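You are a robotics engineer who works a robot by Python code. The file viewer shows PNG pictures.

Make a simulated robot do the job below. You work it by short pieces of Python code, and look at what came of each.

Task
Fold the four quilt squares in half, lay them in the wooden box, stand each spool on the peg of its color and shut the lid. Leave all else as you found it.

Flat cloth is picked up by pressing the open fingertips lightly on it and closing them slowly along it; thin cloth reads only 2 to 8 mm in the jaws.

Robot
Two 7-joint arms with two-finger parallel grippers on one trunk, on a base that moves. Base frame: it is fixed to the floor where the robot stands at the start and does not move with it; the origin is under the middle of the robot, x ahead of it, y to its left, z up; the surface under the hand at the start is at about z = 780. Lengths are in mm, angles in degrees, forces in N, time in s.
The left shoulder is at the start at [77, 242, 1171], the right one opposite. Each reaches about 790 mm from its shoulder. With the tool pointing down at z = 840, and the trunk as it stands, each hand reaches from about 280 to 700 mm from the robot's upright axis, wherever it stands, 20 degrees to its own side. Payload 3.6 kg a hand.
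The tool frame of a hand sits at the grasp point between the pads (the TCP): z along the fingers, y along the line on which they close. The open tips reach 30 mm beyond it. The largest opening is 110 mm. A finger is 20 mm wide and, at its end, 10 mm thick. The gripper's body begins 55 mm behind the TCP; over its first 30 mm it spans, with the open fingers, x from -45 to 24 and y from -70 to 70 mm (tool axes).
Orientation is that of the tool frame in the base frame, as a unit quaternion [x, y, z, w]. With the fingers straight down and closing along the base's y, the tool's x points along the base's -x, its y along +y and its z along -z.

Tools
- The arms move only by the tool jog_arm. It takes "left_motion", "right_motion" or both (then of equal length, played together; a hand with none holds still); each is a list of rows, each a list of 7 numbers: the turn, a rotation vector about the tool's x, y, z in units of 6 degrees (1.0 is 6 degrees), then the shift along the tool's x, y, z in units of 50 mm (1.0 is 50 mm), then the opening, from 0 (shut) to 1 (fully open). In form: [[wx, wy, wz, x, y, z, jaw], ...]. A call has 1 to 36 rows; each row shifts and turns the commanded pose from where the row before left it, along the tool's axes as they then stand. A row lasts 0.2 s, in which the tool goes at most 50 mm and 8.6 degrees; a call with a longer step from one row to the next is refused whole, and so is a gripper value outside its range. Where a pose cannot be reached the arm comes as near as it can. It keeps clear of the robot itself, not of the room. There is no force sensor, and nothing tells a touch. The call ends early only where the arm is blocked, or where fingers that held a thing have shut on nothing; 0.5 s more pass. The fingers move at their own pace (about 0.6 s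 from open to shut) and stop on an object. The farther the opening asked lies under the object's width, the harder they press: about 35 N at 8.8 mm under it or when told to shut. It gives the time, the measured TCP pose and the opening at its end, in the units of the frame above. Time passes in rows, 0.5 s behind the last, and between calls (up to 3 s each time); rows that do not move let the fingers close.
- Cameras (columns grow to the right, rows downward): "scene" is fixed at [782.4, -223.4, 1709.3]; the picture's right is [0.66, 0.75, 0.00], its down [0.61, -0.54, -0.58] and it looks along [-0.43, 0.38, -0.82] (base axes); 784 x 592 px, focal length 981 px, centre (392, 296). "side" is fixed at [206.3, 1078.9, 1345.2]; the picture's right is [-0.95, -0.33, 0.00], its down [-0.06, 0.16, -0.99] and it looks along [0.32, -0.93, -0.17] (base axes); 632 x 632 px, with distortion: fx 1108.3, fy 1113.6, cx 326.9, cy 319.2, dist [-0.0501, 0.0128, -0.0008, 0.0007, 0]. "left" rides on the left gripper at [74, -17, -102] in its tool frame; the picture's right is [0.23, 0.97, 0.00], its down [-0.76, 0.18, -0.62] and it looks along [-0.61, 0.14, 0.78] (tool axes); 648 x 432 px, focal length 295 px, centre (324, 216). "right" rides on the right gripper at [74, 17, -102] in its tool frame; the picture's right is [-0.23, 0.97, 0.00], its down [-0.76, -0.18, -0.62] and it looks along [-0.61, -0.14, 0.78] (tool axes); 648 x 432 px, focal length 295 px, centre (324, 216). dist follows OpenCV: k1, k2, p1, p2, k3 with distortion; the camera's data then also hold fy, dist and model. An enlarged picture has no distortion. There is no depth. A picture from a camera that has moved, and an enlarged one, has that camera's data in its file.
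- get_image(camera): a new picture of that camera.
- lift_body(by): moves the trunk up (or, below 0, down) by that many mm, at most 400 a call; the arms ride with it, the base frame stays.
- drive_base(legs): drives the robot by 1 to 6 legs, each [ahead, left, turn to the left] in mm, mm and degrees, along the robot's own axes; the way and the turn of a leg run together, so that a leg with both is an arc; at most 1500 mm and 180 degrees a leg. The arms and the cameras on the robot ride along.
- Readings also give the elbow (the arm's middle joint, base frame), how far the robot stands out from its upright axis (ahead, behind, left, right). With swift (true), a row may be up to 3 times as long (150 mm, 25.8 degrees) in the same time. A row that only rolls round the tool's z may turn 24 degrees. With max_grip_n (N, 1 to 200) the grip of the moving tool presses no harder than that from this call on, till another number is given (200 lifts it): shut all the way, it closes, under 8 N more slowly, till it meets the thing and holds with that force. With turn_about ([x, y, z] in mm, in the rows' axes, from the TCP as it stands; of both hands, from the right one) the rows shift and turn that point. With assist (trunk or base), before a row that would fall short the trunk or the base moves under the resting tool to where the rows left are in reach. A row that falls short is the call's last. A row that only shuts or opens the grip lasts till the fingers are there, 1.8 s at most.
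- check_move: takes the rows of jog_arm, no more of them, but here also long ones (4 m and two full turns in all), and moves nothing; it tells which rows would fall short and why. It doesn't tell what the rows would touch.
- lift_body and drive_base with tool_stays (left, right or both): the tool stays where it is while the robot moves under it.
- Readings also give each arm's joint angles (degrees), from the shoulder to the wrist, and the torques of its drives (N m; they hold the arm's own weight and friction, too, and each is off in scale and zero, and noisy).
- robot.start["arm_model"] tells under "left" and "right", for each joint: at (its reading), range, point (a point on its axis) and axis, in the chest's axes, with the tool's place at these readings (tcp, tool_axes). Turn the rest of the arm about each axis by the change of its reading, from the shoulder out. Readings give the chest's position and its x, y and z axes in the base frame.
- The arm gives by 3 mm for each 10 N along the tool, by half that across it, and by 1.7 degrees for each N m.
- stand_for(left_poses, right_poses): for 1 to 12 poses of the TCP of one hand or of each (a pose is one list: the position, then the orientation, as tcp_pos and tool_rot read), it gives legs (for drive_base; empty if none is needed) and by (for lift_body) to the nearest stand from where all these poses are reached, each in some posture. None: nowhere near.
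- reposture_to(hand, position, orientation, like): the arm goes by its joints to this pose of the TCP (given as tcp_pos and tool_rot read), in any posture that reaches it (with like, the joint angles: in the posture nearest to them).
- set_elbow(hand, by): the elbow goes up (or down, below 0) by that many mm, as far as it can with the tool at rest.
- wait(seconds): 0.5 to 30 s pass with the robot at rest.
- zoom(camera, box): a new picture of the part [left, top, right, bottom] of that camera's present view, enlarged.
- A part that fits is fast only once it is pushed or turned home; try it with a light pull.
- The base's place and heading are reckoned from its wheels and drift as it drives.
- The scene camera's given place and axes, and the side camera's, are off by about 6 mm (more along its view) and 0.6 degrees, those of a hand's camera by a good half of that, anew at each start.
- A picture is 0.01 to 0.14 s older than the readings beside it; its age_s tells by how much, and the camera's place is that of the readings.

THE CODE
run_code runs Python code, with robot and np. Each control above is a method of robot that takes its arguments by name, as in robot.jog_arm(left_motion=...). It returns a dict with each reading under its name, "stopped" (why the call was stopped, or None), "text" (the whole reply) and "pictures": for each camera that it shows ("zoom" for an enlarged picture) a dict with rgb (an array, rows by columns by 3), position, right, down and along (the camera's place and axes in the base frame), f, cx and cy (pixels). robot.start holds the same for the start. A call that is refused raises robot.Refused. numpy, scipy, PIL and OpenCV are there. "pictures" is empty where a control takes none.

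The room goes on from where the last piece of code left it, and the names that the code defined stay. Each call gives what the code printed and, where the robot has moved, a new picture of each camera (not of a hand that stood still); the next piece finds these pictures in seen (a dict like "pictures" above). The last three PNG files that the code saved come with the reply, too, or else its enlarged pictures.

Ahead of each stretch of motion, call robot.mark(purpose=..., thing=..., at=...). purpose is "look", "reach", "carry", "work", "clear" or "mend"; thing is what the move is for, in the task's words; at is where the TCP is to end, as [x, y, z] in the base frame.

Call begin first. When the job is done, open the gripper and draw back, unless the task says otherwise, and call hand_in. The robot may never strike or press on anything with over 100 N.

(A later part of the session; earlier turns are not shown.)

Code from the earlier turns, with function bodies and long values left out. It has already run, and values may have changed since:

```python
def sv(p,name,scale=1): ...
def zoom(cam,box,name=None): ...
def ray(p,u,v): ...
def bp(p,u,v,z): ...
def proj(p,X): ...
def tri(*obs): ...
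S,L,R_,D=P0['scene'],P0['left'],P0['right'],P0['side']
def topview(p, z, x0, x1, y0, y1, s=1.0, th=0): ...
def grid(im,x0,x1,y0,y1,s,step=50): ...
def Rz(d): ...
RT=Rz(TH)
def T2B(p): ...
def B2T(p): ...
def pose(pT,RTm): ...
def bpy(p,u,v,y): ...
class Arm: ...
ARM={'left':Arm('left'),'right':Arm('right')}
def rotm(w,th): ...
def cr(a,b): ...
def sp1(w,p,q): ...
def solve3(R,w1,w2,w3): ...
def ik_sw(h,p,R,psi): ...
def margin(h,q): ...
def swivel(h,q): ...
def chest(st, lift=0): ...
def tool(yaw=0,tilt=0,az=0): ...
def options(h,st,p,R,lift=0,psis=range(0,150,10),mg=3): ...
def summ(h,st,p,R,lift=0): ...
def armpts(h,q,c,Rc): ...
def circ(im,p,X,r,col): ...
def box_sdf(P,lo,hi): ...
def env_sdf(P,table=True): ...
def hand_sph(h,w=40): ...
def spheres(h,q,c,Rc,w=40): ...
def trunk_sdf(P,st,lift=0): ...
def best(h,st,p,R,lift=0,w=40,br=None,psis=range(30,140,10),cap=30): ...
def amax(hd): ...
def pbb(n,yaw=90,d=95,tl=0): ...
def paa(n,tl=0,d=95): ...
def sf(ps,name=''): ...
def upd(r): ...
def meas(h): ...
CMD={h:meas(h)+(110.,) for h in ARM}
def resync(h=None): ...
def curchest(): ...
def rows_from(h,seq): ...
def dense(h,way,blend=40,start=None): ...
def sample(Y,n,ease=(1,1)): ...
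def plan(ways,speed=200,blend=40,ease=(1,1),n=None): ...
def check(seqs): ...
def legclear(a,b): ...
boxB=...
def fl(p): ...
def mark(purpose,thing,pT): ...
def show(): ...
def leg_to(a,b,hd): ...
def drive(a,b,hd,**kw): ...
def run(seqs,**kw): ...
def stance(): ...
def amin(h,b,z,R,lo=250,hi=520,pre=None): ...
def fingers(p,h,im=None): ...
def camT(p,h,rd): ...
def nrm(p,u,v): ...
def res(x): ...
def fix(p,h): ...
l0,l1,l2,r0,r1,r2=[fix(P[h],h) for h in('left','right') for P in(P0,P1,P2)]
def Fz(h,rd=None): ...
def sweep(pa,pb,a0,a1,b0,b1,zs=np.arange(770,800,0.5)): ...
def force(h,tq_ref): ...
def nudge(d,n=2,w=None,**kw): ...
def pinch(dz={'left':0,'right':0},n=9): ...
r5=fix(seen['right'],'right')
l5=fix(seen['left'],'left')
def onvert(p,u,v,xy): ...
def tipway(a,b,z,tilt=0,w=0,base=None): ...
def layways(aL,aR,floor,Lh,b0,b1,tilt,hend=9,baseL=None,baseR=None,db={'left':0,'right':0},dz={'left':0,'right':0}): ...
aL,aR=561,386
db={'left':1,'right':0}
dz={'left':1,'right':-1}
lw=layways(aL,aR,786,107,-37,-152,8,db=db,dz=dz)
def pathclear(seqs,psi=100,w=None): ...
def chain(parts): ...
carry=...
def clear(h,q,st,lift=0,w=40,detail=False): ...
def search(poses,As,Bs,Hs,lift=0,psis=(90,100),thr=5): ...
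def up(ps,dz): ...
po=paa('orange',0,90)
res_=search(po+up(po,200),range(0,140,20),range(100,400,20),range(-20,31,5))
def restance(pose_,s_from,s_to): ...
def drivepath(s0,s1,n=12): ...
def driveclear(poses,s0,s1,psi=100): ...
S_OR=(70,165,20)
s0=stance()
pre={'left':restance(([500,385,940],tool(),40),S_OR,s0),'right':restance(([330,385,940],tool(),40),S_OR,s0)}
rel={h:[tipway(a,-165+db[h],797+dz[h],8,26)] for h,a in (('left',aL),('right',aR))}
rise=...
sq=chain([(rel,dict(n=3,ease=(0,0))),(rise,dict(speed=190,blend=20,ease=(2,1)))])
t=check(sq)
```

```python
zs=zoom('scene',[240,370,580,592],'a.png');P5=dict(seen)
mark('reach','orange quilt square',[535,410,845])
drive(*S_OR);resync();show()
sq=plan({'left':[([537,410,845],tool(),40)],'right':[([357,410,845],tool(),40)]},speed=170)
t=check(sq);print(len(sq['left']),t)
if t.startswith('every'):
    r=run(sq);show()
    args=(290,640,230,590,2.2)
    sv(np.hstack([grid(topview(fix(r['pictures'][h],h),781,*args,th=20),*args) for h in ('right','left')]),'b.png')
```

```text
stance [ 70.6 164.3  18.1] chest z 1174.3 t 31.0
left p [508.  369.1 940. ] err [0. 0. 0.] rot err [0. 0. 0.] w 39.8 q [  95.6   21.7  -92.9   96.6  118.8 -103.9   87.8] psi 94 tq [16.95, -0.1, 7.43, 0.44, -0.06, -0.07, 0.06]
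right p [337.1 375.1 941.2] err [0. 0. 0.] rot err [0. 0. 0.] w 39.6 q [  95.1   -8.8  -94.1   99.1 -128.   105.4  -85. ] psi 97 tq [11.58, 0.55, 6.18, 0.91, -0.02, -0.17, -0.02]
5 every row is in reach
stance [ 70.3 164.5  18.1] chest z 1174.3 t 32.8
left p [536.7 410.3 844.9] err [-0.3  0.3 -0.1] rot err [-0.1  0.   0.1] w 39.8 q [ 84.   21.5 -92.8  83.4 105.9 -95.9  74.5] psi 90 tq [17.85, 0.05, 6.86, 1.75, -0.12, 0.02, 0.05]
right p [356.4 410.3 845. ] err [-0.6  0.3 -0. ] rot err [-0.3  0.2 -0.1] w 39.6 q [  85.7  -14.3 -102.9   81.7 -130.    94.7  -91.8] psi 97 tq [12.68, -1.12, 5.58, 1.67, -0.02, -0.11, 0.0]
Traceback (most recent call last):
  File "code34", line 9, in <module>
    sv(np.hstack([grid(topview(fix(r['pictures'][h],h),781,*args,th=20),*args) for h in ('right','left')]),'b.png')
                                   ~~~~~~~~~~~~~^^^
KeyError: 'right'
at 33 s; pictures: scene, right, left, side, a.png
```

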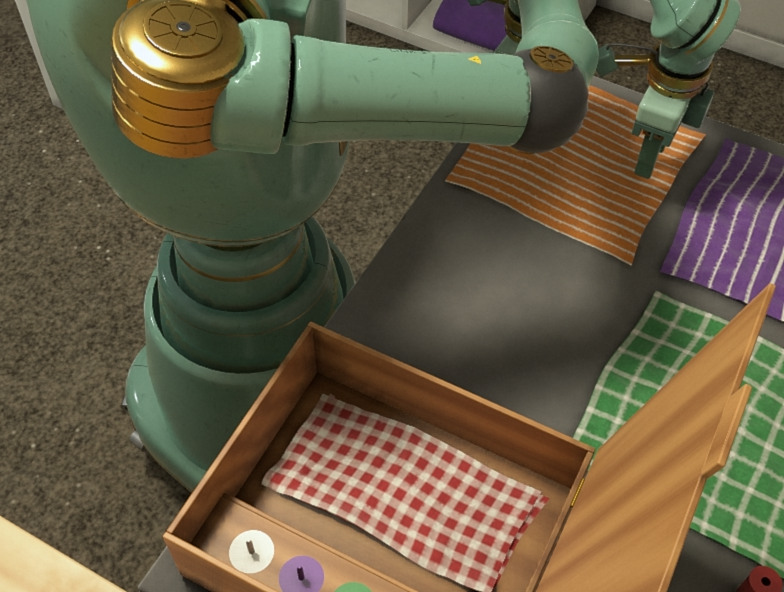

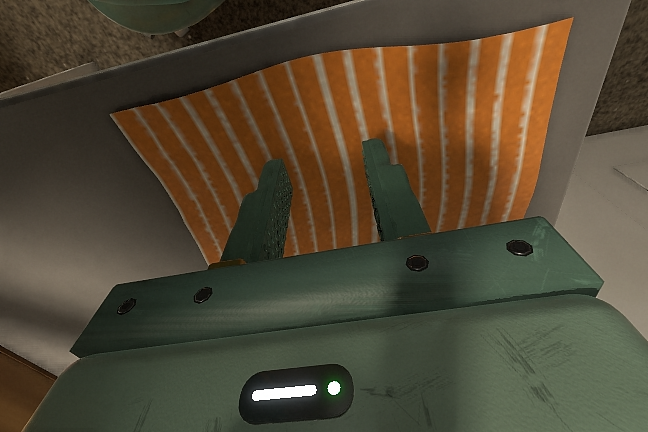

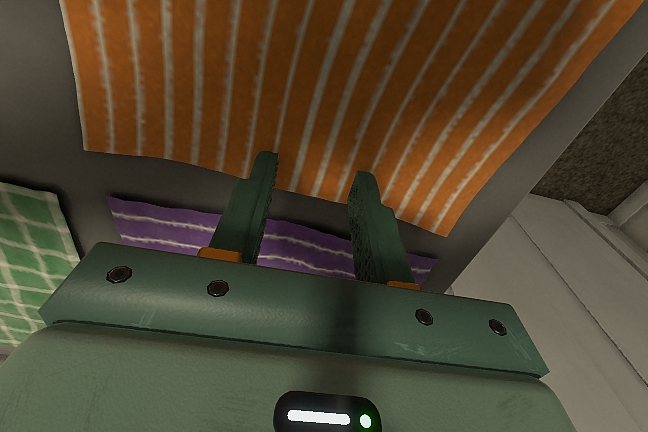

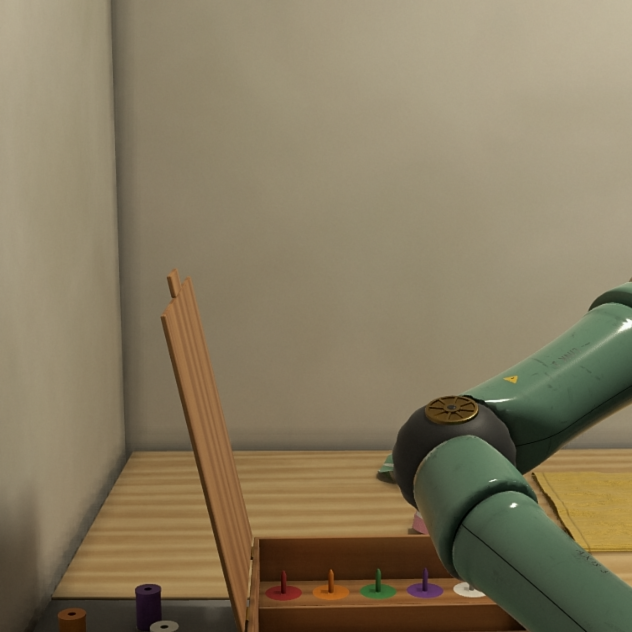

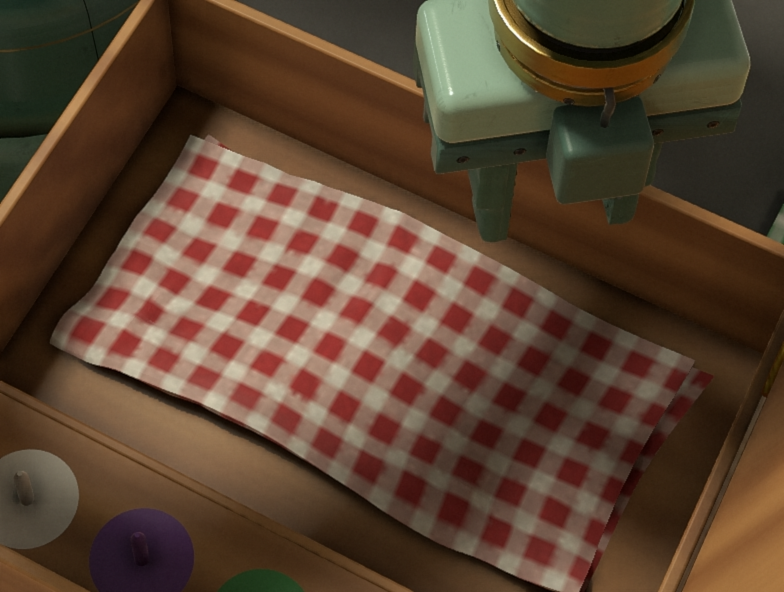

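```python
def hp(h): return fix(robot.get_image(camera=h)['pictures'][h],h)
r6=fix(seen['right'],'right');l6=fix(seen['left'],'left')
args=(290,640,230,590,2.2)
sv(np.hstack([grid(topview(p,z,*args,th=20),*args) for p,z in ((r6,779.5),(l6,781))]),'b.png')
print([B2T(bp(r6,u,v,779.5)) for u,v in [(109,114),(573,18),(178,210),(538,175),(340,52)]])
print([B2T(bp(l6,u,v,781)) for u,v in [(83,151),(446,238),(72,60),(525,140),(310,198)]])
```

```text
[array([313.7, 289.8, 779.5]), array([323.5, 539.5, 779.5]), array([386.4, 292.3, 779.5]), array([412.9, 541.4, 779.5]), array([312.5, 427.5, 779.5])]
[array([572. , 270.1, 781. ]), array([585.9, 524. , 781. ]), array([517.9, 278. , 781. ]), array([501.3, 531. , 781. ]), array([573.7, 414. , 781. ])]
at 33 s; pictures: b.png
```

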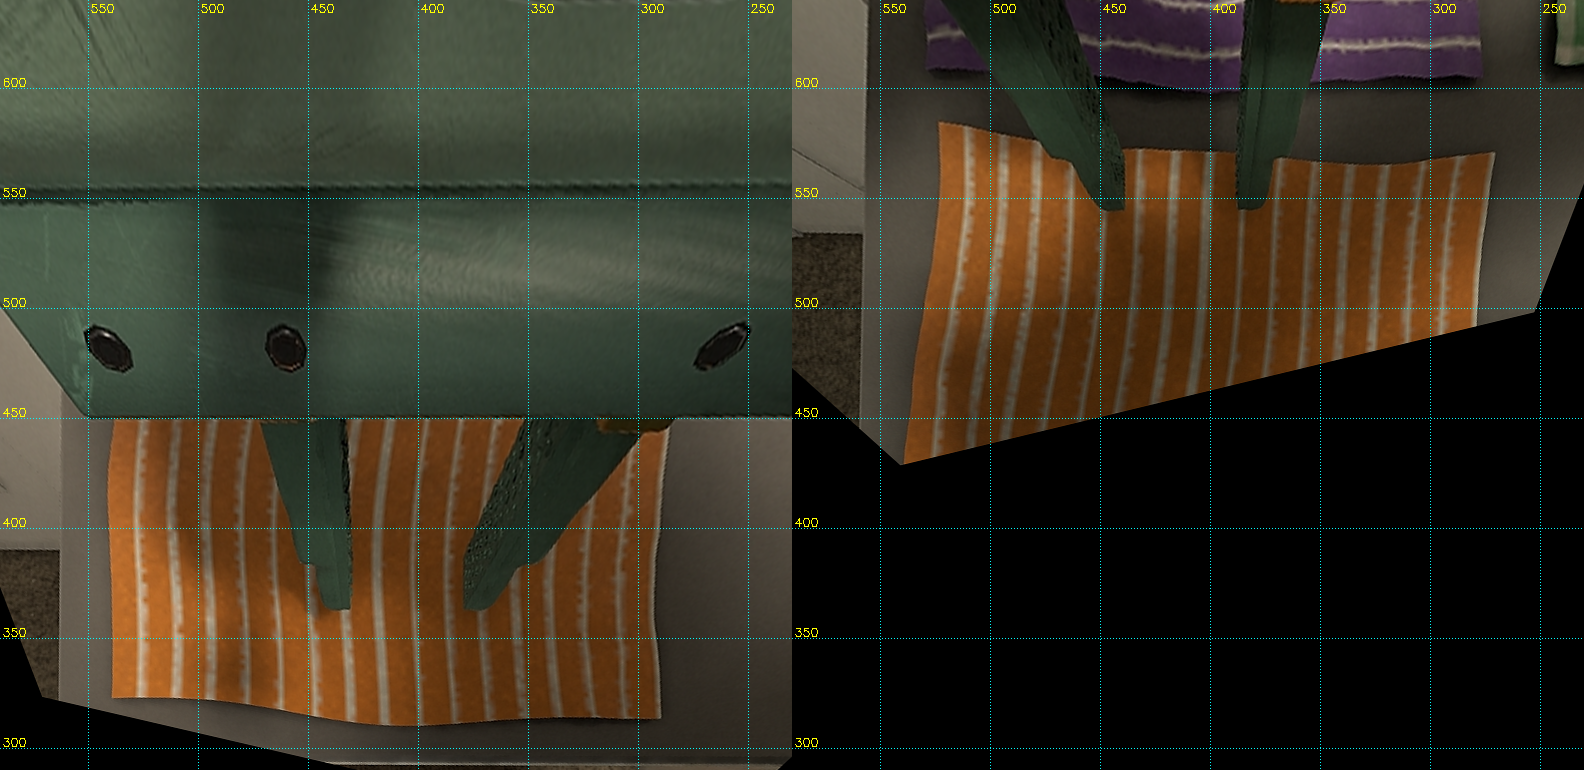

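```python
def touch(tg,name,pre=14):
    ways={h:[(np.array(p,float)+[0,0,pre],R,CMD[h][2]),(np.array(p,float),R,CMD[h][2])] for h,(p,R) in tg.items()}
    sq=plan(ways,speed=60,blend=8,ease=(1,2));t=check(sq)
    if not t.startswith('every'): print(t);return None
    mark('reach',name,tg['left'][0]);run(sq);show()
    return {h:meas(h)[0][2]-CMD[h][0][2] for h in tg}
def pinch(dz,n=8):
    seqs={}
    for h,d in dz.items():
        p,R,w0=CMD[h]
        seqs[h]=[(p+[0,0,d+0.06*(i+1)-0.4],R,w0*(1-(i+1)/n)) for i in range(n)];seqs[h].append(seqs[h][-1])
    return run(seqs)
e=touch({'left':([534,400.5,808.5],tool(-3.5)),'right':([351,414.5,807],tool(-3.5))},'orange quilt square');print(e)
if e and all(1.2<v<6 for v in e.values()):
    mark('work','orange quilt square',CMD['left'][0]);pinch({h:v-2.5 for h,v in e.items()});show()
```

```text
stance [ 70.1 164.3  18.1] chest z 1174.0 t 34.1
left p [533.2 400.7 811.4] err [-0.8  0.2  2.9] rot err [-0.2  0.   0.1] w 39.8 q [ 80.1  19.7 -93.3  80.9 101.3 -92.9  69.7] psi 89 tq [14.43, 0.18, 5.95, 1.31, 0.01, 0.23, 0.01]
right p [350.  414.7 808.3] err [-1.   0.2  1.3] rot err [-0.2 -0.2  0.3] w 39.6 q [  80.4  -16.  -104.9   77.3 -133.5   92.4  -88.8] psi 94 tq [10.44, -1.95, 4.51, 2.11, 0.11, -0.01, 0.01]
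{'left': np.float64(2.8999999999998636), 'right': np.float64(1.2999999999962029)}
stance [ 69.9 164.2  18.1] chest z 1173.9 t 36.3
left p [533.7 399.9 811.4] err [-0.3 -0.6  2.4] rot err [-0.3 -0.2 -0.1] w 1.6 q [ 80.   19.7 -93.2  81.  101.1 -92.7  69.6] psi 89 tq [15.4, 0.54, 5.86, 1.11, -0.36, -0.18, -0.04]
right p [349.9 414.7 808.2] err [-1.1  0.2  2.3] rot err [0.2 0.1 0.1] w 1.6 q [  80.3  -15.6 -104.7   77.7 -133.5   92.   -88.5] psi 94 tq [9.77, -1.89, 2.99, 1.75, 0.32, 0.27, -0.02]
at 36 s; pictures: scene, right, left, side
```

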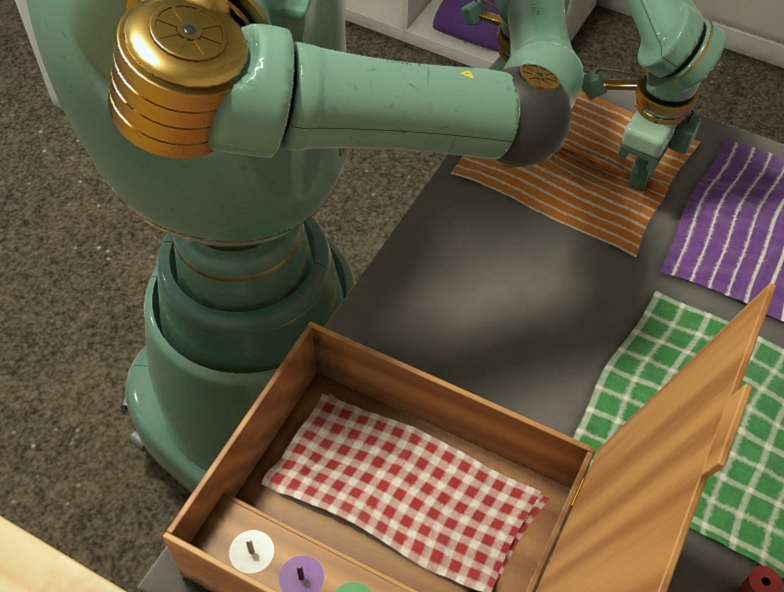

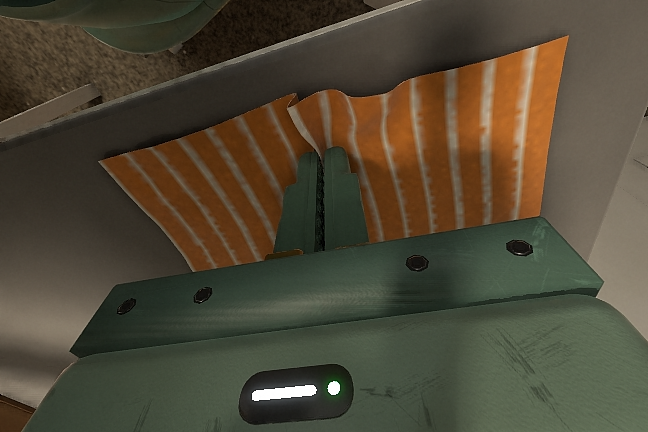

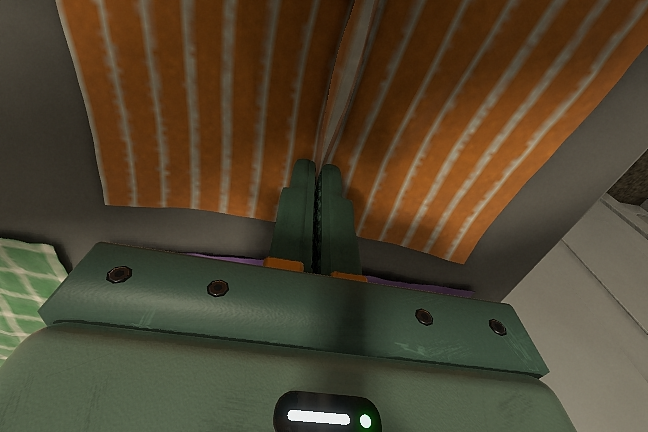

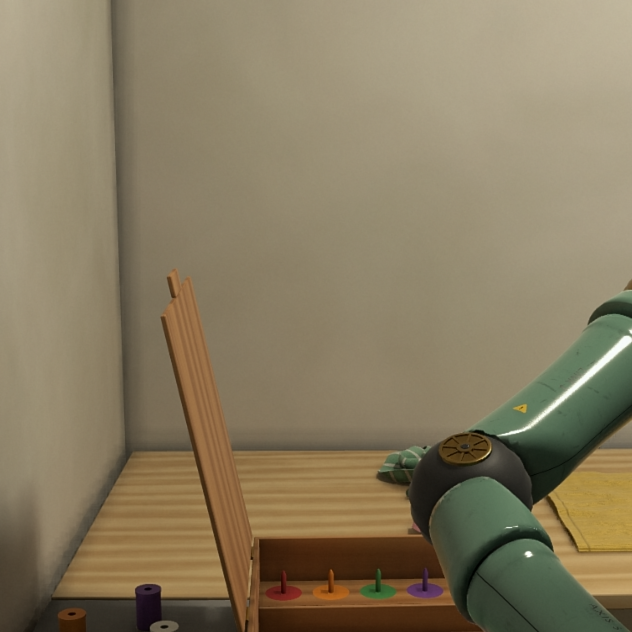

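```python
def grab_pair():
    pl,pr=CMD['left'][0],CMD['right'][0];d=pl-pr;yaw=np.degrees(np.arctan2(d[1],d[0]));c=(pl+pr)/2
    return c,yaw,{h:(Rz(yaw).T@(CMD[h][0]-c),Rz(yaw).T@CMD[h][1]) for h in ARM}
def pairways(keys,REL,w=0):
    out={h:[] for h in ARM};c0,y0,_=grab_pair();prev=np.r_[c0,y0]
    for k in keys:
        k=np.array(k,float);n=max(1,int(abs(k[3]-prev[3])/5))
        for i in range(n):
            x=prev+(k-prev)*(i+1)/n
            for h in ARM: out[h].append((x[:3]+Rz(x[3])@REL[h][0],Rz(x[3])@REL[h][1],w))
        prev=k
    return out
def plan_pair(keys,REL,speed=150,blend=25,ease=(1,1)):
    c0,y0,_=grab_pair();ks=[np.r_[c0,y0]]+[np.array(k,float) for k in keys]
    Y=dense('left',[(k[:3],Rz(k[3]),0) for k in ks[1:]],blend,start=(ks[0][:3],Rz(ks[0][3]),0))
    n=int(np.ceil(len(Y)/(speed*0.2)+0.55*sum(ease)))
    while True:
        s=sample(Y,n,ease);seqs={h:[(p+R@REL[h][0],R@REL[h][1],0) for p,R,_ in s] for h in ARM}
        rows=[np.array(rows_from(h,seqs[h])) for h in ARM]
        if all(np.linalg.norm(r[:,:3],axis=1).max()<1.42 and np.linalg.norm(r[:,3:6],axis=1).max()<0.99 for r in rows): return seqs
        n+=1
r7=fix(seen['right'],'right');l7=fix(seen['left'],'left')
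print('R corners',B2T(bp(r7,98,161,778.5)),B2T(bp(r7,569,36,778.5)),'L corners',B2T(bp(l7,105,205,781.5)),B2T(bp(l7,463,264,781.5)))
c,yaw,REL=grab_pair();s0=stance();S_BOX=(90,110,-30)
p,R,_=restance(([478,-5,1030],np.eye(3),0),S_BOX,s0);y1=np.degrees(np.arctan2(R[1,0],R[0,0]));print(c,yaw,p,y1)
sq=plan_pair([[*c[:2],c[2]+60,yaw],[*c[:2],c[2]+120,yaw+5],[*p,y1]],REL,speed=170)
t=check(sq);print(len(sq['left']),t,driveclear({h:sq[h][-1] for h in ARM},s0,S_BOX))
if t.startswith('every'):
    mark('work','orange quilt square',sq['left'][-1][0]);run(sq)
    mark('carry','orange quilt square',[570,-5,1030]);drive(*S_BOX);resync();show()
```

```text
R corners [313.9 304.9 778.5] [321.6 523.4 778.5] L corners [571.6 285.6 781.5] [582.7 507.2 781.5]
[442.5 407.5 807.4] -4.374762280955445 [ 414.7  376.  1030. ] 48.07247729389838
13 every row is in reach {'left': {'lid': 59, 'box': 129, 'wall': 217, 'wood': 344, 'table': 305, 'trunk': 198}, 'right': {'lid': 137, 'box': 126, 'wall': 318, 'wood': 299, 'table': 302, 'trunk': 21}, 'legs': 160, 'edge': 81}
stance [ 90.9 112.3 -28.1] chest z 1175.8 t 42.2
left p [ 573.4   14.  1032.6] err [0. 0. 0.] rot err [0. 0. 0.] w 1.6 q [ 114.3   35.3 -100.1  105.4  134.2 -103.1  131.6] psi 103 tq [15.28, 0.4, 7.38, -1.48, -0.79, -0.31, -0.06]
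right p [ 391.1    7.4 1028.8] err [0. 0. 0.] rot err [0. 0. 0.] w 1.6 q [ 110.     3.3  -89.8  113.7 -112.8  104.7 -133.9] psi 106 tq [12.01, 1.22, 5.3, -0.24, 0.59, 0.33, 0.0]
at 42 s; pictures: scene, right, left, side
```

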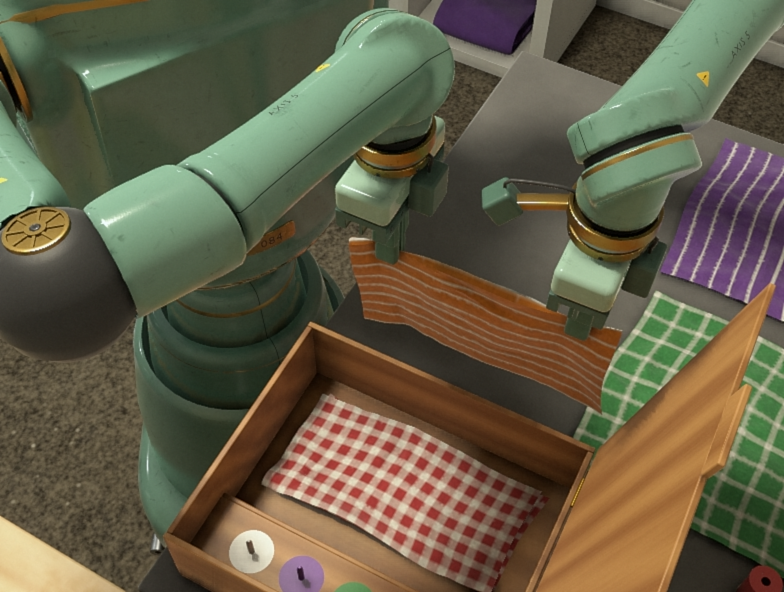

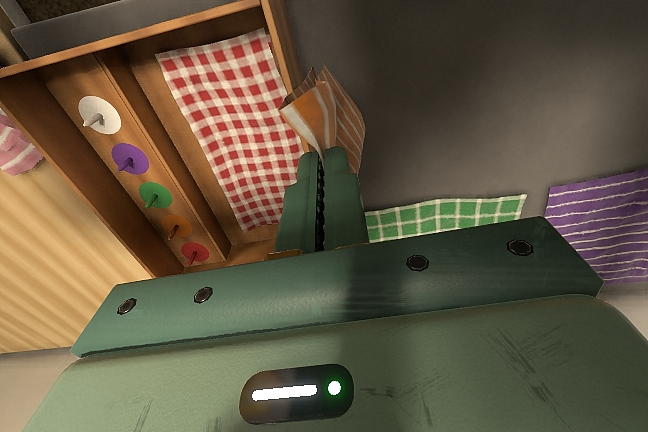

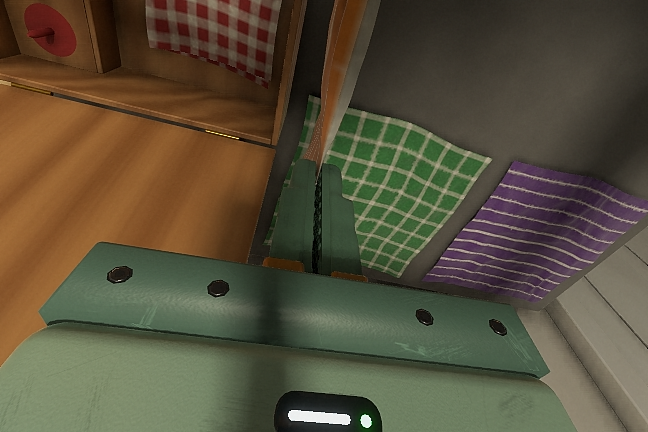

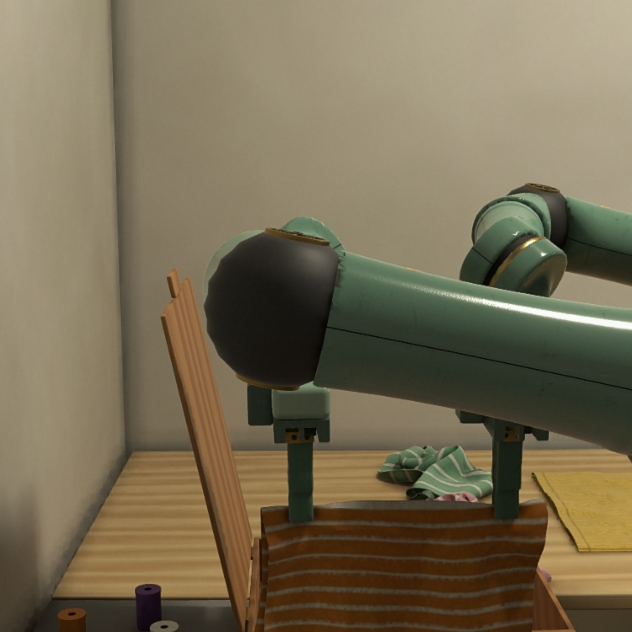

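```python
r8=fix(seen['right'],'right');l8=fix(seen['left'],'left')
print('purple',[B2T(tri(*o)[0]) for o in ([(r0,374,111),(r5,6,214)],[(r0,374,111),(r8,130,159)],[(r1,341,120),(r8,130,159)])])
for n,p,uv in (('r0',r0,(358,82)),('r1',r1,(318,98)),('r8',r8,(99,115))): print('white',n,B2T(bp(p,*uv,824)))
print('FL rim now',B2T(bp(l8,277,147,874)),'before',B2T(bp(l5,110,153,874)))
a2=(280,680,-320,20,2.2)
sv(np.hstack([grid(topview(p,874,*a2,th=20),*a2) for p in (r8,l8)]),'a.png')
sv(np.hstack([grid(topview(p,788,*a2,th=20),*a2) for p in (r8,l8)]),'b.png')
```

```text
purple [array([ 441. , -245.5,  812. ]), array([ 442. , -245.6,  809.4]), array([ 441.3, -244.9,  810.5])]
white r0 [ 382.9 -245.5  824. ]
white r1 [ 384.8 -244.   824. ]
white r8 [ 384.1 -236.3  824. ]
FL rim now [625.8 -13.6 874. ] before [624.6 -18.7 874. ]
at 42 s; pictures: a.png, b.png
```

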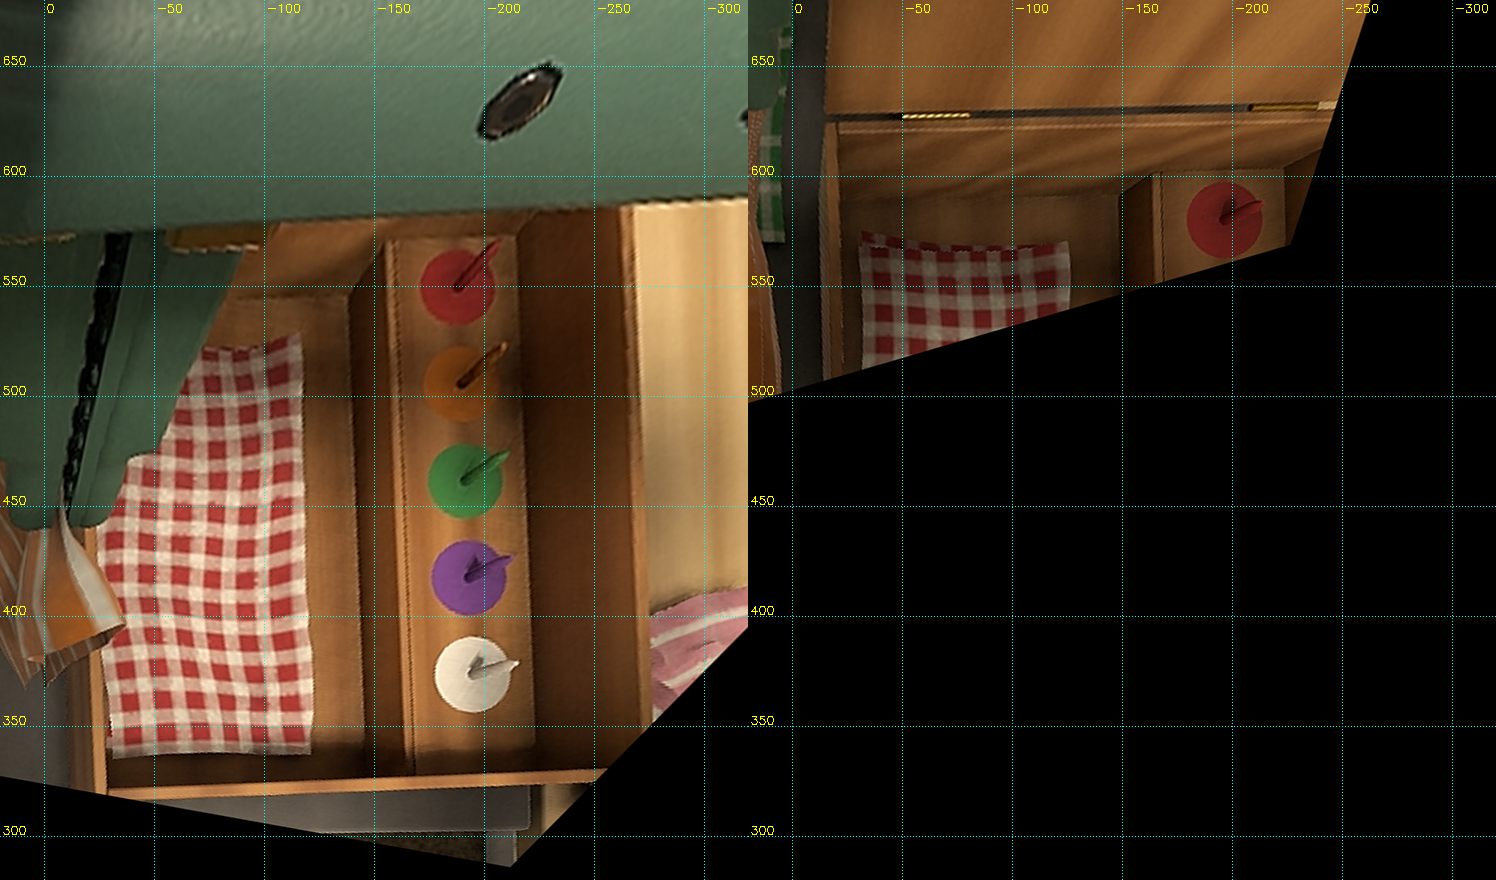

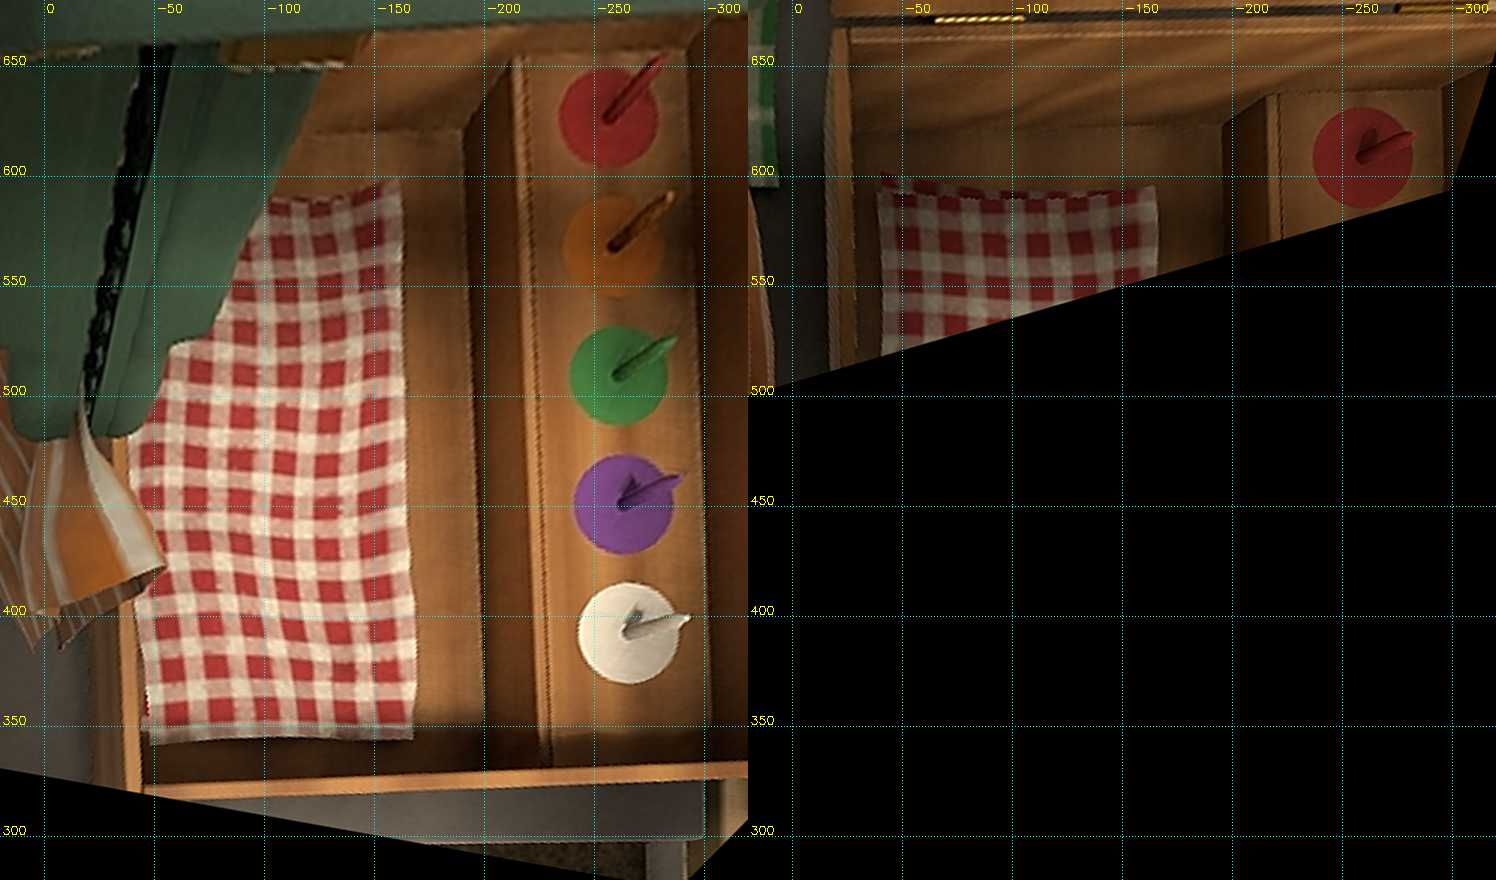

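```python
def lay(name,ac,floor,Lh,yaw=1.0,b0=-37,b1=-151,tilt=8,hend=9,dz={'left':1,'right':-1},go=True):
    c,y0,REL=grab_pair()
    A={h:ac+REL[h][0][0] for h in ARM};db={h:REL[h][0][0]*np.sin(np.radians(yaw)) for h in ARM}
    base={h:Rz(yaw)@REL[h][1] for h in ARM}
    # a of the fingertips
    A={h:A[h]+30*base[h][0,2] for h in ARM}
    lw=layways(A['left'],A['right'],floor,Lh,b0,b1,tilt,hend,base['left'],base['right'],db,dz)
    z0=c[2]-30
    carry={h:[tipway(A[h]+2,-52+db[h],max(z0,874+Lh+14)+dz[h],0,0,base[h]),tipway(A[h],-54+db[h],960+dz[h],0,0,base[h]),lw[h][0]] for h in ARM}
    sq=chain([(carry,dict(speed=120,blend=22,ease=(1,1))),({h:w[1:] for h,w in lw.items()},dict(speed=75,blend=8,ease=(0,1)))])
    rel={h:[tipway(A[h],b1-13+db[h],floor+hend+2+dz[h],tilt,26,base[h])] for h in ARM}
    rise={h:[tipway(A[h],b1-17+db[h],floor+29,tilt-1,26,base[h]),tipway(A[h],b1-13+db[h],880,3,32,base[h])] for h in ARM}
    full={h:sq[h]+rel[h]+rise[h][:1] for h in ARM}
    t=check(full);print(len(sq['left']),t,pathclear(full))
    if go and t.startswith('every'):
        mark('carry',name,sq['left'][-1][0]);run(sq);show()
    return rel,rise
rel,rise=lay('orange quilt square',471,789,109)
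```

```text
20 every row is in reach {'left': {'lid': (27, 19), 'box': (13, 20), 'wall': (219, 6), 'wood': (96, 20), 'table': (95, 19), 'trunk': (141, 20)}, 'right': {'lid': (207, 19), 'box': (9, 20), 'wall': (447, 0), 'wood': (92, 20), 'table': (93, 19), 'trunk': (22, 0)}}
stance [ 90.3 111.9 -28.1] chest z 1176.5 t 47.9
left p [ 562.  -153.7  829. ] err [-0.2 -0.3  0.3] rot err [-0.1 -0.1  0.2] w 1.6 q [  87.2   -6.6 -104.3   48.   118.3  -96.1  115.3] psi 102 tq [19.11, 0.27, 4.37, -0.26, -0.49, -0.19, -0.04]
right p [ 379.4 -156.9  826.7] err [-0.4 -0.3 -0. ] rot err [-0.  -0.3  0.3] w 1.6 q [  88.8   33.7 -109.3  115.1 -126.4   76.6 -147.3] psi 101 tq [12.44, 1.33, 4.58, 2.71, 0.24, 0.16, 0.04]
at 48 s; pictures: scene, right, left, side
```

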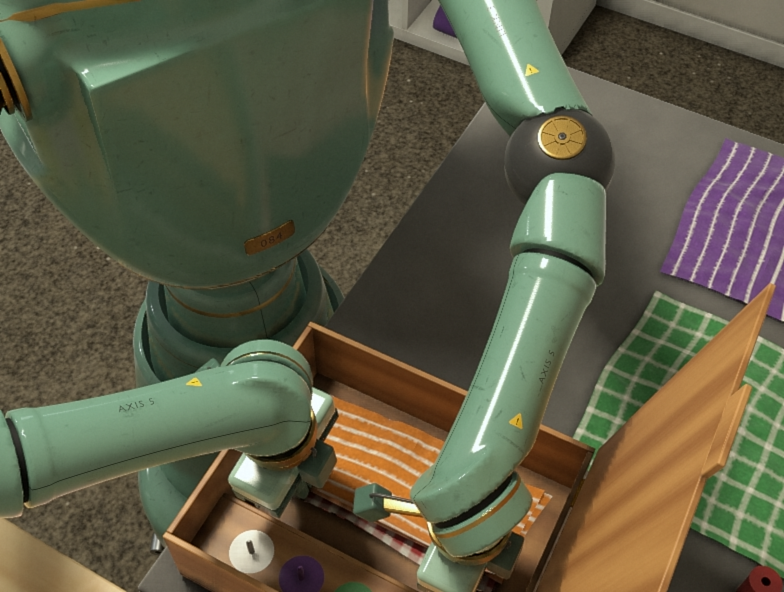

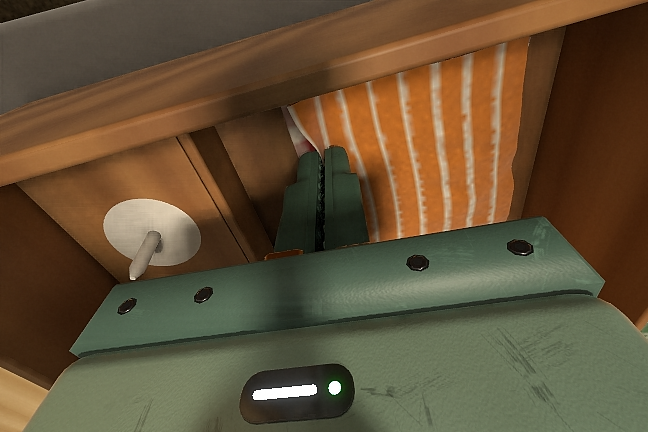

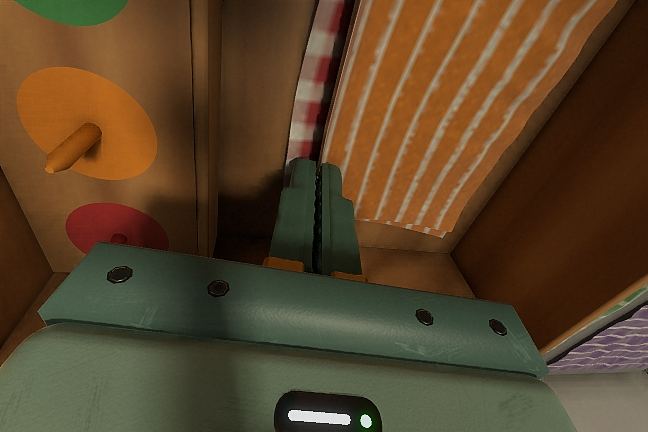

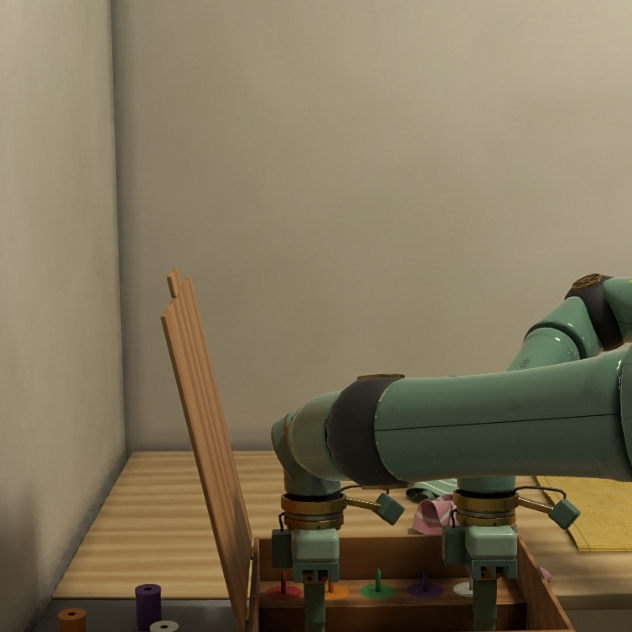

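```python
def inrobot(p,st):
    M=Rz(st[2]).T@RT.T;q=dict(p);q['position']=Rz(st[2]).T@(B2T(p['position'])-[st[0],st[1],0])
    for k in('right','down','along'): q[k]=M@p[k]
    return q
sA=(1.0,0.0,-20);sB=(86.3,134.8,-31.8);sC=(90.3,111.9,-28.1)
print('badge',tri((inrobot(S,sA),143,275.5),(inrobot(S,sB),269.5,226),(inrobot(S,sC),269.5,237.5)))
for st,pts in ((sA,[(40,327),(80,329),(120,322),(160,303),(190,283)]),(sB,[(140,257),(180,270),(220,272),(260,263),(300,245)]),(sC,[(140,272),(180,285),(220,286),(260,276),(300,253)]),((70.3,164.4,18.1),[(140,220),(180,238),(230,246),(280,236),(315,213)])):
    q=inrobot(S,st)
    for z in (760,790,820): print(st[2],z,[bp(q,u,v,z)[:2].round().tolist() for u,v in pts])
gp=lambda tl,tr:[('left',[812,118,811],tool(0,tl,180)),('right',[638,126,809],tool(0,tr,180))]
pp=lambda tl,tr:[('left',[815,408,811],tool(0,tl,180)),('right',[642,408,809],tool(0,tr,180))]
g=(range(120,200,10),range(60,320,20),range(-35,21,5))
def amax(hd): return 180
for tl,tr in ((0,0),(10,0),(20,0)): print('green',tl,tr,search(gp(tl,tr),*g)[:12])
for tl,tr in ((10,0),(20,0),(20,10),(25,15)): print('purple',tl,tr,search(pp(tl,tr),*g)[:12])
```

```text
badge (array([ 271.4,  -44.6, 1035.5]), [7.9, 7.9, 1.2])
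-20 760 [[42.0, -112.0], [75.0, -79.0], [97.0, -39.0], [106.0, 11.0], [105.0, 54.0]]
-20 790 [[65.0, -115.0], [97.0, -83.0], [119.0, -45.0], [127.0, 4.0], [126.0, 46.0]]
-20 820 [[88.0, -119.0], [119.0, -88.0], [140.0, -51.0], [148.0, -4.0], [148.0, 37.0]]
-31.8 760 [[24.0, -122.0], [66.0, -88.0], [93.0, -47.0], [105.0, 1.0], [104.0, 55.0]]
-31.8 790 [[48.0, -125.0], [90.0, -92.0], [116.0, -52.0], [127.0, -6.0], [126.0, 47.0]]
-31.8 820 [[73.0, -128.0], [113.0, -96.0], [138.0, -58.0], [149.0, -13.0], [148.0, 38.0]]
-28.1 760 [[22.0, -115.0], [66.0, -84.0], [94.0, -44.0], [107.0, 3.0], [104.0, 60.0]]
-28.1 790 [[46.0, -119.0], [89.0, -89.0], [116.0, -51.0], [129.0, -5.0], [125.0, 51.0]]
-28.1 820 [[70.0, -124.0], [111.0, -94.0], [137.0, -58.0], [150.0, -13.0], [146.0, 41.0]]
18.1 760 [[-91.0, -74.0], [-33.0, -93.0], [31.0, -94.0], [88.0, -68.0], [122.0, -24.0]]
18.1 790 [[-77.0, -97.0], [-21.0, -115.0], [41.0, -116.0], [96.0, -91.0], [129.0, -48.0]]
18.1 820 [[-63.0, -119.0], [-8.0, -137.0], [52.0, -138.0], [105.0, -113.0], [137.0, -72.0]]
green 0 0 [(21, 180, 140, -15), (20, 180, 180, -20), (19, 180, 220, -25), (18, 180, 240, -25), (18, 180, 200, -20), (18, 180, 100, -10), (18, 170, 180, -20), (16, 180, 160, -15), (16, 170, 220, -25), (16, 170, 140, -15), (15, 180, 160, -20), (15, 180, 120, -15)]
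green 10 0 [(28, 180, 220, -20), (27, 180, 180, -15), (26, 180, 260, -25), (26, 180, 160, -15), (25, 180, 200, -20), (25, 170, 120, -10), (24, 180, 140, -10), (24, 180, 120, -10), (24, 170, 160, -15), (23, 170, 220, -20), (23, 170, 200, -20), (22, 180, 240, -25)]
green 20 0 [(30, 180, 240, -20), (30, 180, 220, -20), (30, 180, 200, -15), (30, 180, 180, -15), (30, 170, 240, -20), (30, 170, 200, -15), (29, 170, 180, -15), (28, 180, 220, -15), (28, 170, 160, -10), (28, 160, 140, -10), (27, 180, 260, -20), (27, 170, 220, -20)]
purple 10 0 [(16, 180, 260, 5), (9, 180, 240, 5), (8, 170, 260, 5), (7, 170, 240, 5)]
purple 20 0 [(22, 180, 240, 10), (21, 180, 260, 10), (16, 180, 260, 5), (16, 170, 240, 10), (15, 180, 220, 10), (15, 170, 260, 5), (14, 170, 260, 10), (13, 170, 220, 10), (13, 160, 260, 5), (13, 150, 280, 5), (11, 180, 180, 15), (11, 150, 260, 5)]
purple 20 10 [(23, 180, 240, 10), (21, 180, 260, 10), (19, 180, 260, 5), (19, 170, 260, 5), (18, 180, 220, 10), (18, 160, 260, 5), (17, 170, 220, 10), (16, 170, 240, 10), (16, 150, 260, 5), (14, 170, 260, 10), (13, 180, 240, 5), (13, 150, 280, 5)]
purple 25 15 [(29, 180, 260, 10), (23, 180, 240, 10), (23, 170, 260, 10), (23, 170, 240, 10), (22, 150, 280, 5), (20, 180, 260, 5), (20, 180, 200, 15), (20, 170, 260, 5), (19, 180, 220, 15), (19, 160, 260, 5), (19, 160, 240, 10), (18, 180, 220, 10)]
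at 48 s; pictures: none, as the robot has not moved
```

```python
def amax(hd): return 156
def handhand(pl,Rl,pr,Rr,w=40):
    A=hand_sph('left',w);B=hand_sph('right',w);PA=np.array(pl)+A[:,:3]@Rl.T;PB=np.array(pr)+B[:,:3]@Rr.T
    return (np.linalg.norm(PA[:,None]-PB[None],axis=2)-A[:,3][:,None]-B[:,3][None]).min()
def tipR(a,b,z,R): return np.array([a,b,z])-30*R[:,2]
def two(aL,bL,aR,bR,tl,tr,dz=0):
    RL,RR=tool(0,tl,180),tool(0,tr,180)
    return [('left',tipR(aL,bL,783+dz,RL),RL),('right',tipR(aR,bR,781+dz,RR),RR)]
print('ref',handhand([530,125,811],tool(),[355,131,809],tool()))
g=(range(125,156,10),range(60,320,20),range(-35,21,5))
for tl,tr in ((8,8),(12,8),(12,12),(16,12)):
    ps=two(812,118,636,126,tl,tr);print('green',tl,tr,round(handhand(*ps[0][1:],*ps[1][1:])),search(ps,*g)[:8])
g=(range(125,156,10),range(180,300,10),range(-5,21,3))
for tl,tr in ((12,12),(16,12),(16,16),(20,16)):
    ps=two(815,408,640,408,tl,tr);print('purple',tl,tr,round(handhand(*ps[0][1:],*ps[1][1:])),search(ps,*g)[:8])
```

```text
ref 39.905732707808866
green 8 8 39 [(22, 155, 180, -20), (22, 155, 140, -15), (21, 155, 240, -25), (21, 155, 200, -20), (21, 155, 100, -10), (20, 155, 280, -30), (20, 155, 220, -25), (20, 145, 180, -20)]
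green 12 8 30 [(27, 155, 200, -20), (27, 155, 160, -15), (25, 155, 240, -25), (25, 155, 120, -10), (23, 145, 240, -25), (23, 145, 200, -20), (22, 155, 220, -20), (22, 155, 180, -20)]
green 12 12 37 [(28, 155, 240, -25), (28, 155, 200, -20), (27, 155, 160, -15), (26, 155, 280, -30), (25, 155, 120, -10), (24, 155, 180, -20), (24, 155, 140, -15), (24, 155, 100, -10)]
green 16 12 28 [(29, 155, 200, -20), (28, 155, 240, -25), (28, 155, 220, -20), (28, 155, 180, -15), (28, 155, 160, -15), (28, 145, 160, -15), (27, 155, 260, -25), (27, 155, 140, -10)]
purple 12 12 34 [(16, 155, 280, 1), (13, 155, 270, 1), (11, 155, 250, 4), (11, 145, 270, 1), (10, 155, 260, 4), (10, 145, 280, 1), (10, 135, 290, -2), (9, 155, 280, -2)]
purple 16 12 26 [(19, 155, 270, 4), (18, 155, 280, 4), (16, 155, 280, 1), (16, 155, 260, 4), (15, 145, 280, 1), (13, 155, 270, 1), (13, 155, 250, 4), (13, 155, 240, 7)]
purple 16 16 33 [(19, 155, 270, 4), (18, 155, 280, 4), (17, 155, 280, 1), (17, 155, 260, 4), (16, 145, 280, 1), (14, 155, 270, 1), (14, 155, 250, 4), (14, 155, 230, 7)]
purple 20 16 26 [(22, 155, 280, 4), (21, 155, 270, 4), (21, 155, 250, 7), (20, 155, 260, 7), (20, 145, 280, 4), (20, 145, 270, 4), (19, 155, 270, 7), (19, 135, 290, 1)]
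at 48 s; pictures: none, as the robot has not moved
```

```python
S_PU=(148,262,5);s0=stance()
pre={'left':restance(([625,360,945],tool(0,5,180),40),S_PU,s0),'right':restance(([447,360,945],tool(0,5,180),40),S_PU,s0)}
print({h:v[0] for h,v in pre.items()},driveclear(pre,s0,S_PU))
def leave(name,rel,rise,pre):
    ways={h:rise[h]+[(rise[h][-1][0]+[-10,20,38],tool(),40),pre[h]] for h in ARM}
    sq=chain([(rel,dict(n=3,ease=(0,0))),(ways,dict(speed=190,blend=20,ease=(2,1)))])
    t=check(sq);print(len(sq['left']),t,pathclear(sq))
    if t.startswith('every'):
        mark('clear',name,sq['left'][-1][0]);run(sq);return True
if leave('orange quilt square',rel,rise,pre):
    zs=zoom('scene',[240,370,580,592],'a.png')
    mark('reach','purple quilt square',[805,408,850])
    drive(S_PU[0],S_PU[1],S_PU[2]+1.5);resync();show()
    ps=two(810,408,638,408,16,16,42)
    sq=plan({h:[(p,R,40)] for h,p,R in ps},speed=170)
    t=check(sq);print(len(sq['left']),t,pathclear(sq,90))
    print(check(plan({h:[(p+[0,0,30],R,40),(p,R,40)] for h,p,R in two(815,408,640,408,16,16,-4)})))
```

```text
{'left': array([543.5, -66.1, 945. ]), 'right': array([394.3,  31. , 945. ])} {'left': {'lid': 45, 'box': 43, 'wall': 216, 'wood': 236, 'table': 217, 'trunk': 189}, 'right': {'lid': 107, 'box': 50, 'wall': 277, 'wood': 262, 'table': 217, 'trunk': 15}, 'legs': 35, 'edge': 28}
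13 every row is in reach {'left': {'lid': (27, 0), 'box': (13, 2), 'wall': (224, 12), 'wood': (96, 2), 'table': (95, 0), 'trunk': (141, 2)}, 'right': {'lid': (208, 2), 'box': (9, 2), 'wall': (448, 12), 'wood': (92, 2), 'table': (93, 0), 'trunk': (13, 12)}}
stance [148.5 262.1   5.2] chest z 1176.0 t 53.3
left p [624.8 361.5 944.5] err [0. 0. 0.] rot err [0. 0. 0.] w 39.8 q [ 98.2  21.9 -96.   99.6 113.6 -99.  104.1] psi 98 tq [16.53, -0.18, 7.36, 0.18, -0.22, -0.05, 0.09]
right p [446.5 360.5 944.7] err [0. 0. 0.] rot err [0. 0. 0.] w 39.6 q [  98.4   -2.7  -96.8  112.9 -130.6  104.7  -91.8] psi 101 tq [11.32, 0.64, 5.71, 0.45, -0.09, -0.1, -0.01]
8 every row is in reach {'left': {'lid': (325, 0), 'box': (350, 0), 'wall': (60, 7), 'wood': (645, 0), 'table': (121, 7), 'trunk': (188, 7)}, 'right': {'lid': (115, 1), 'box': (197, 5), 'wall': (232, 7), 'wood': (421, 4), 'table': (119, 7), 'trunk': (22, 0)}}
every row is in reach
at 53 s; pictures: scene, right, left, side, a.png
```

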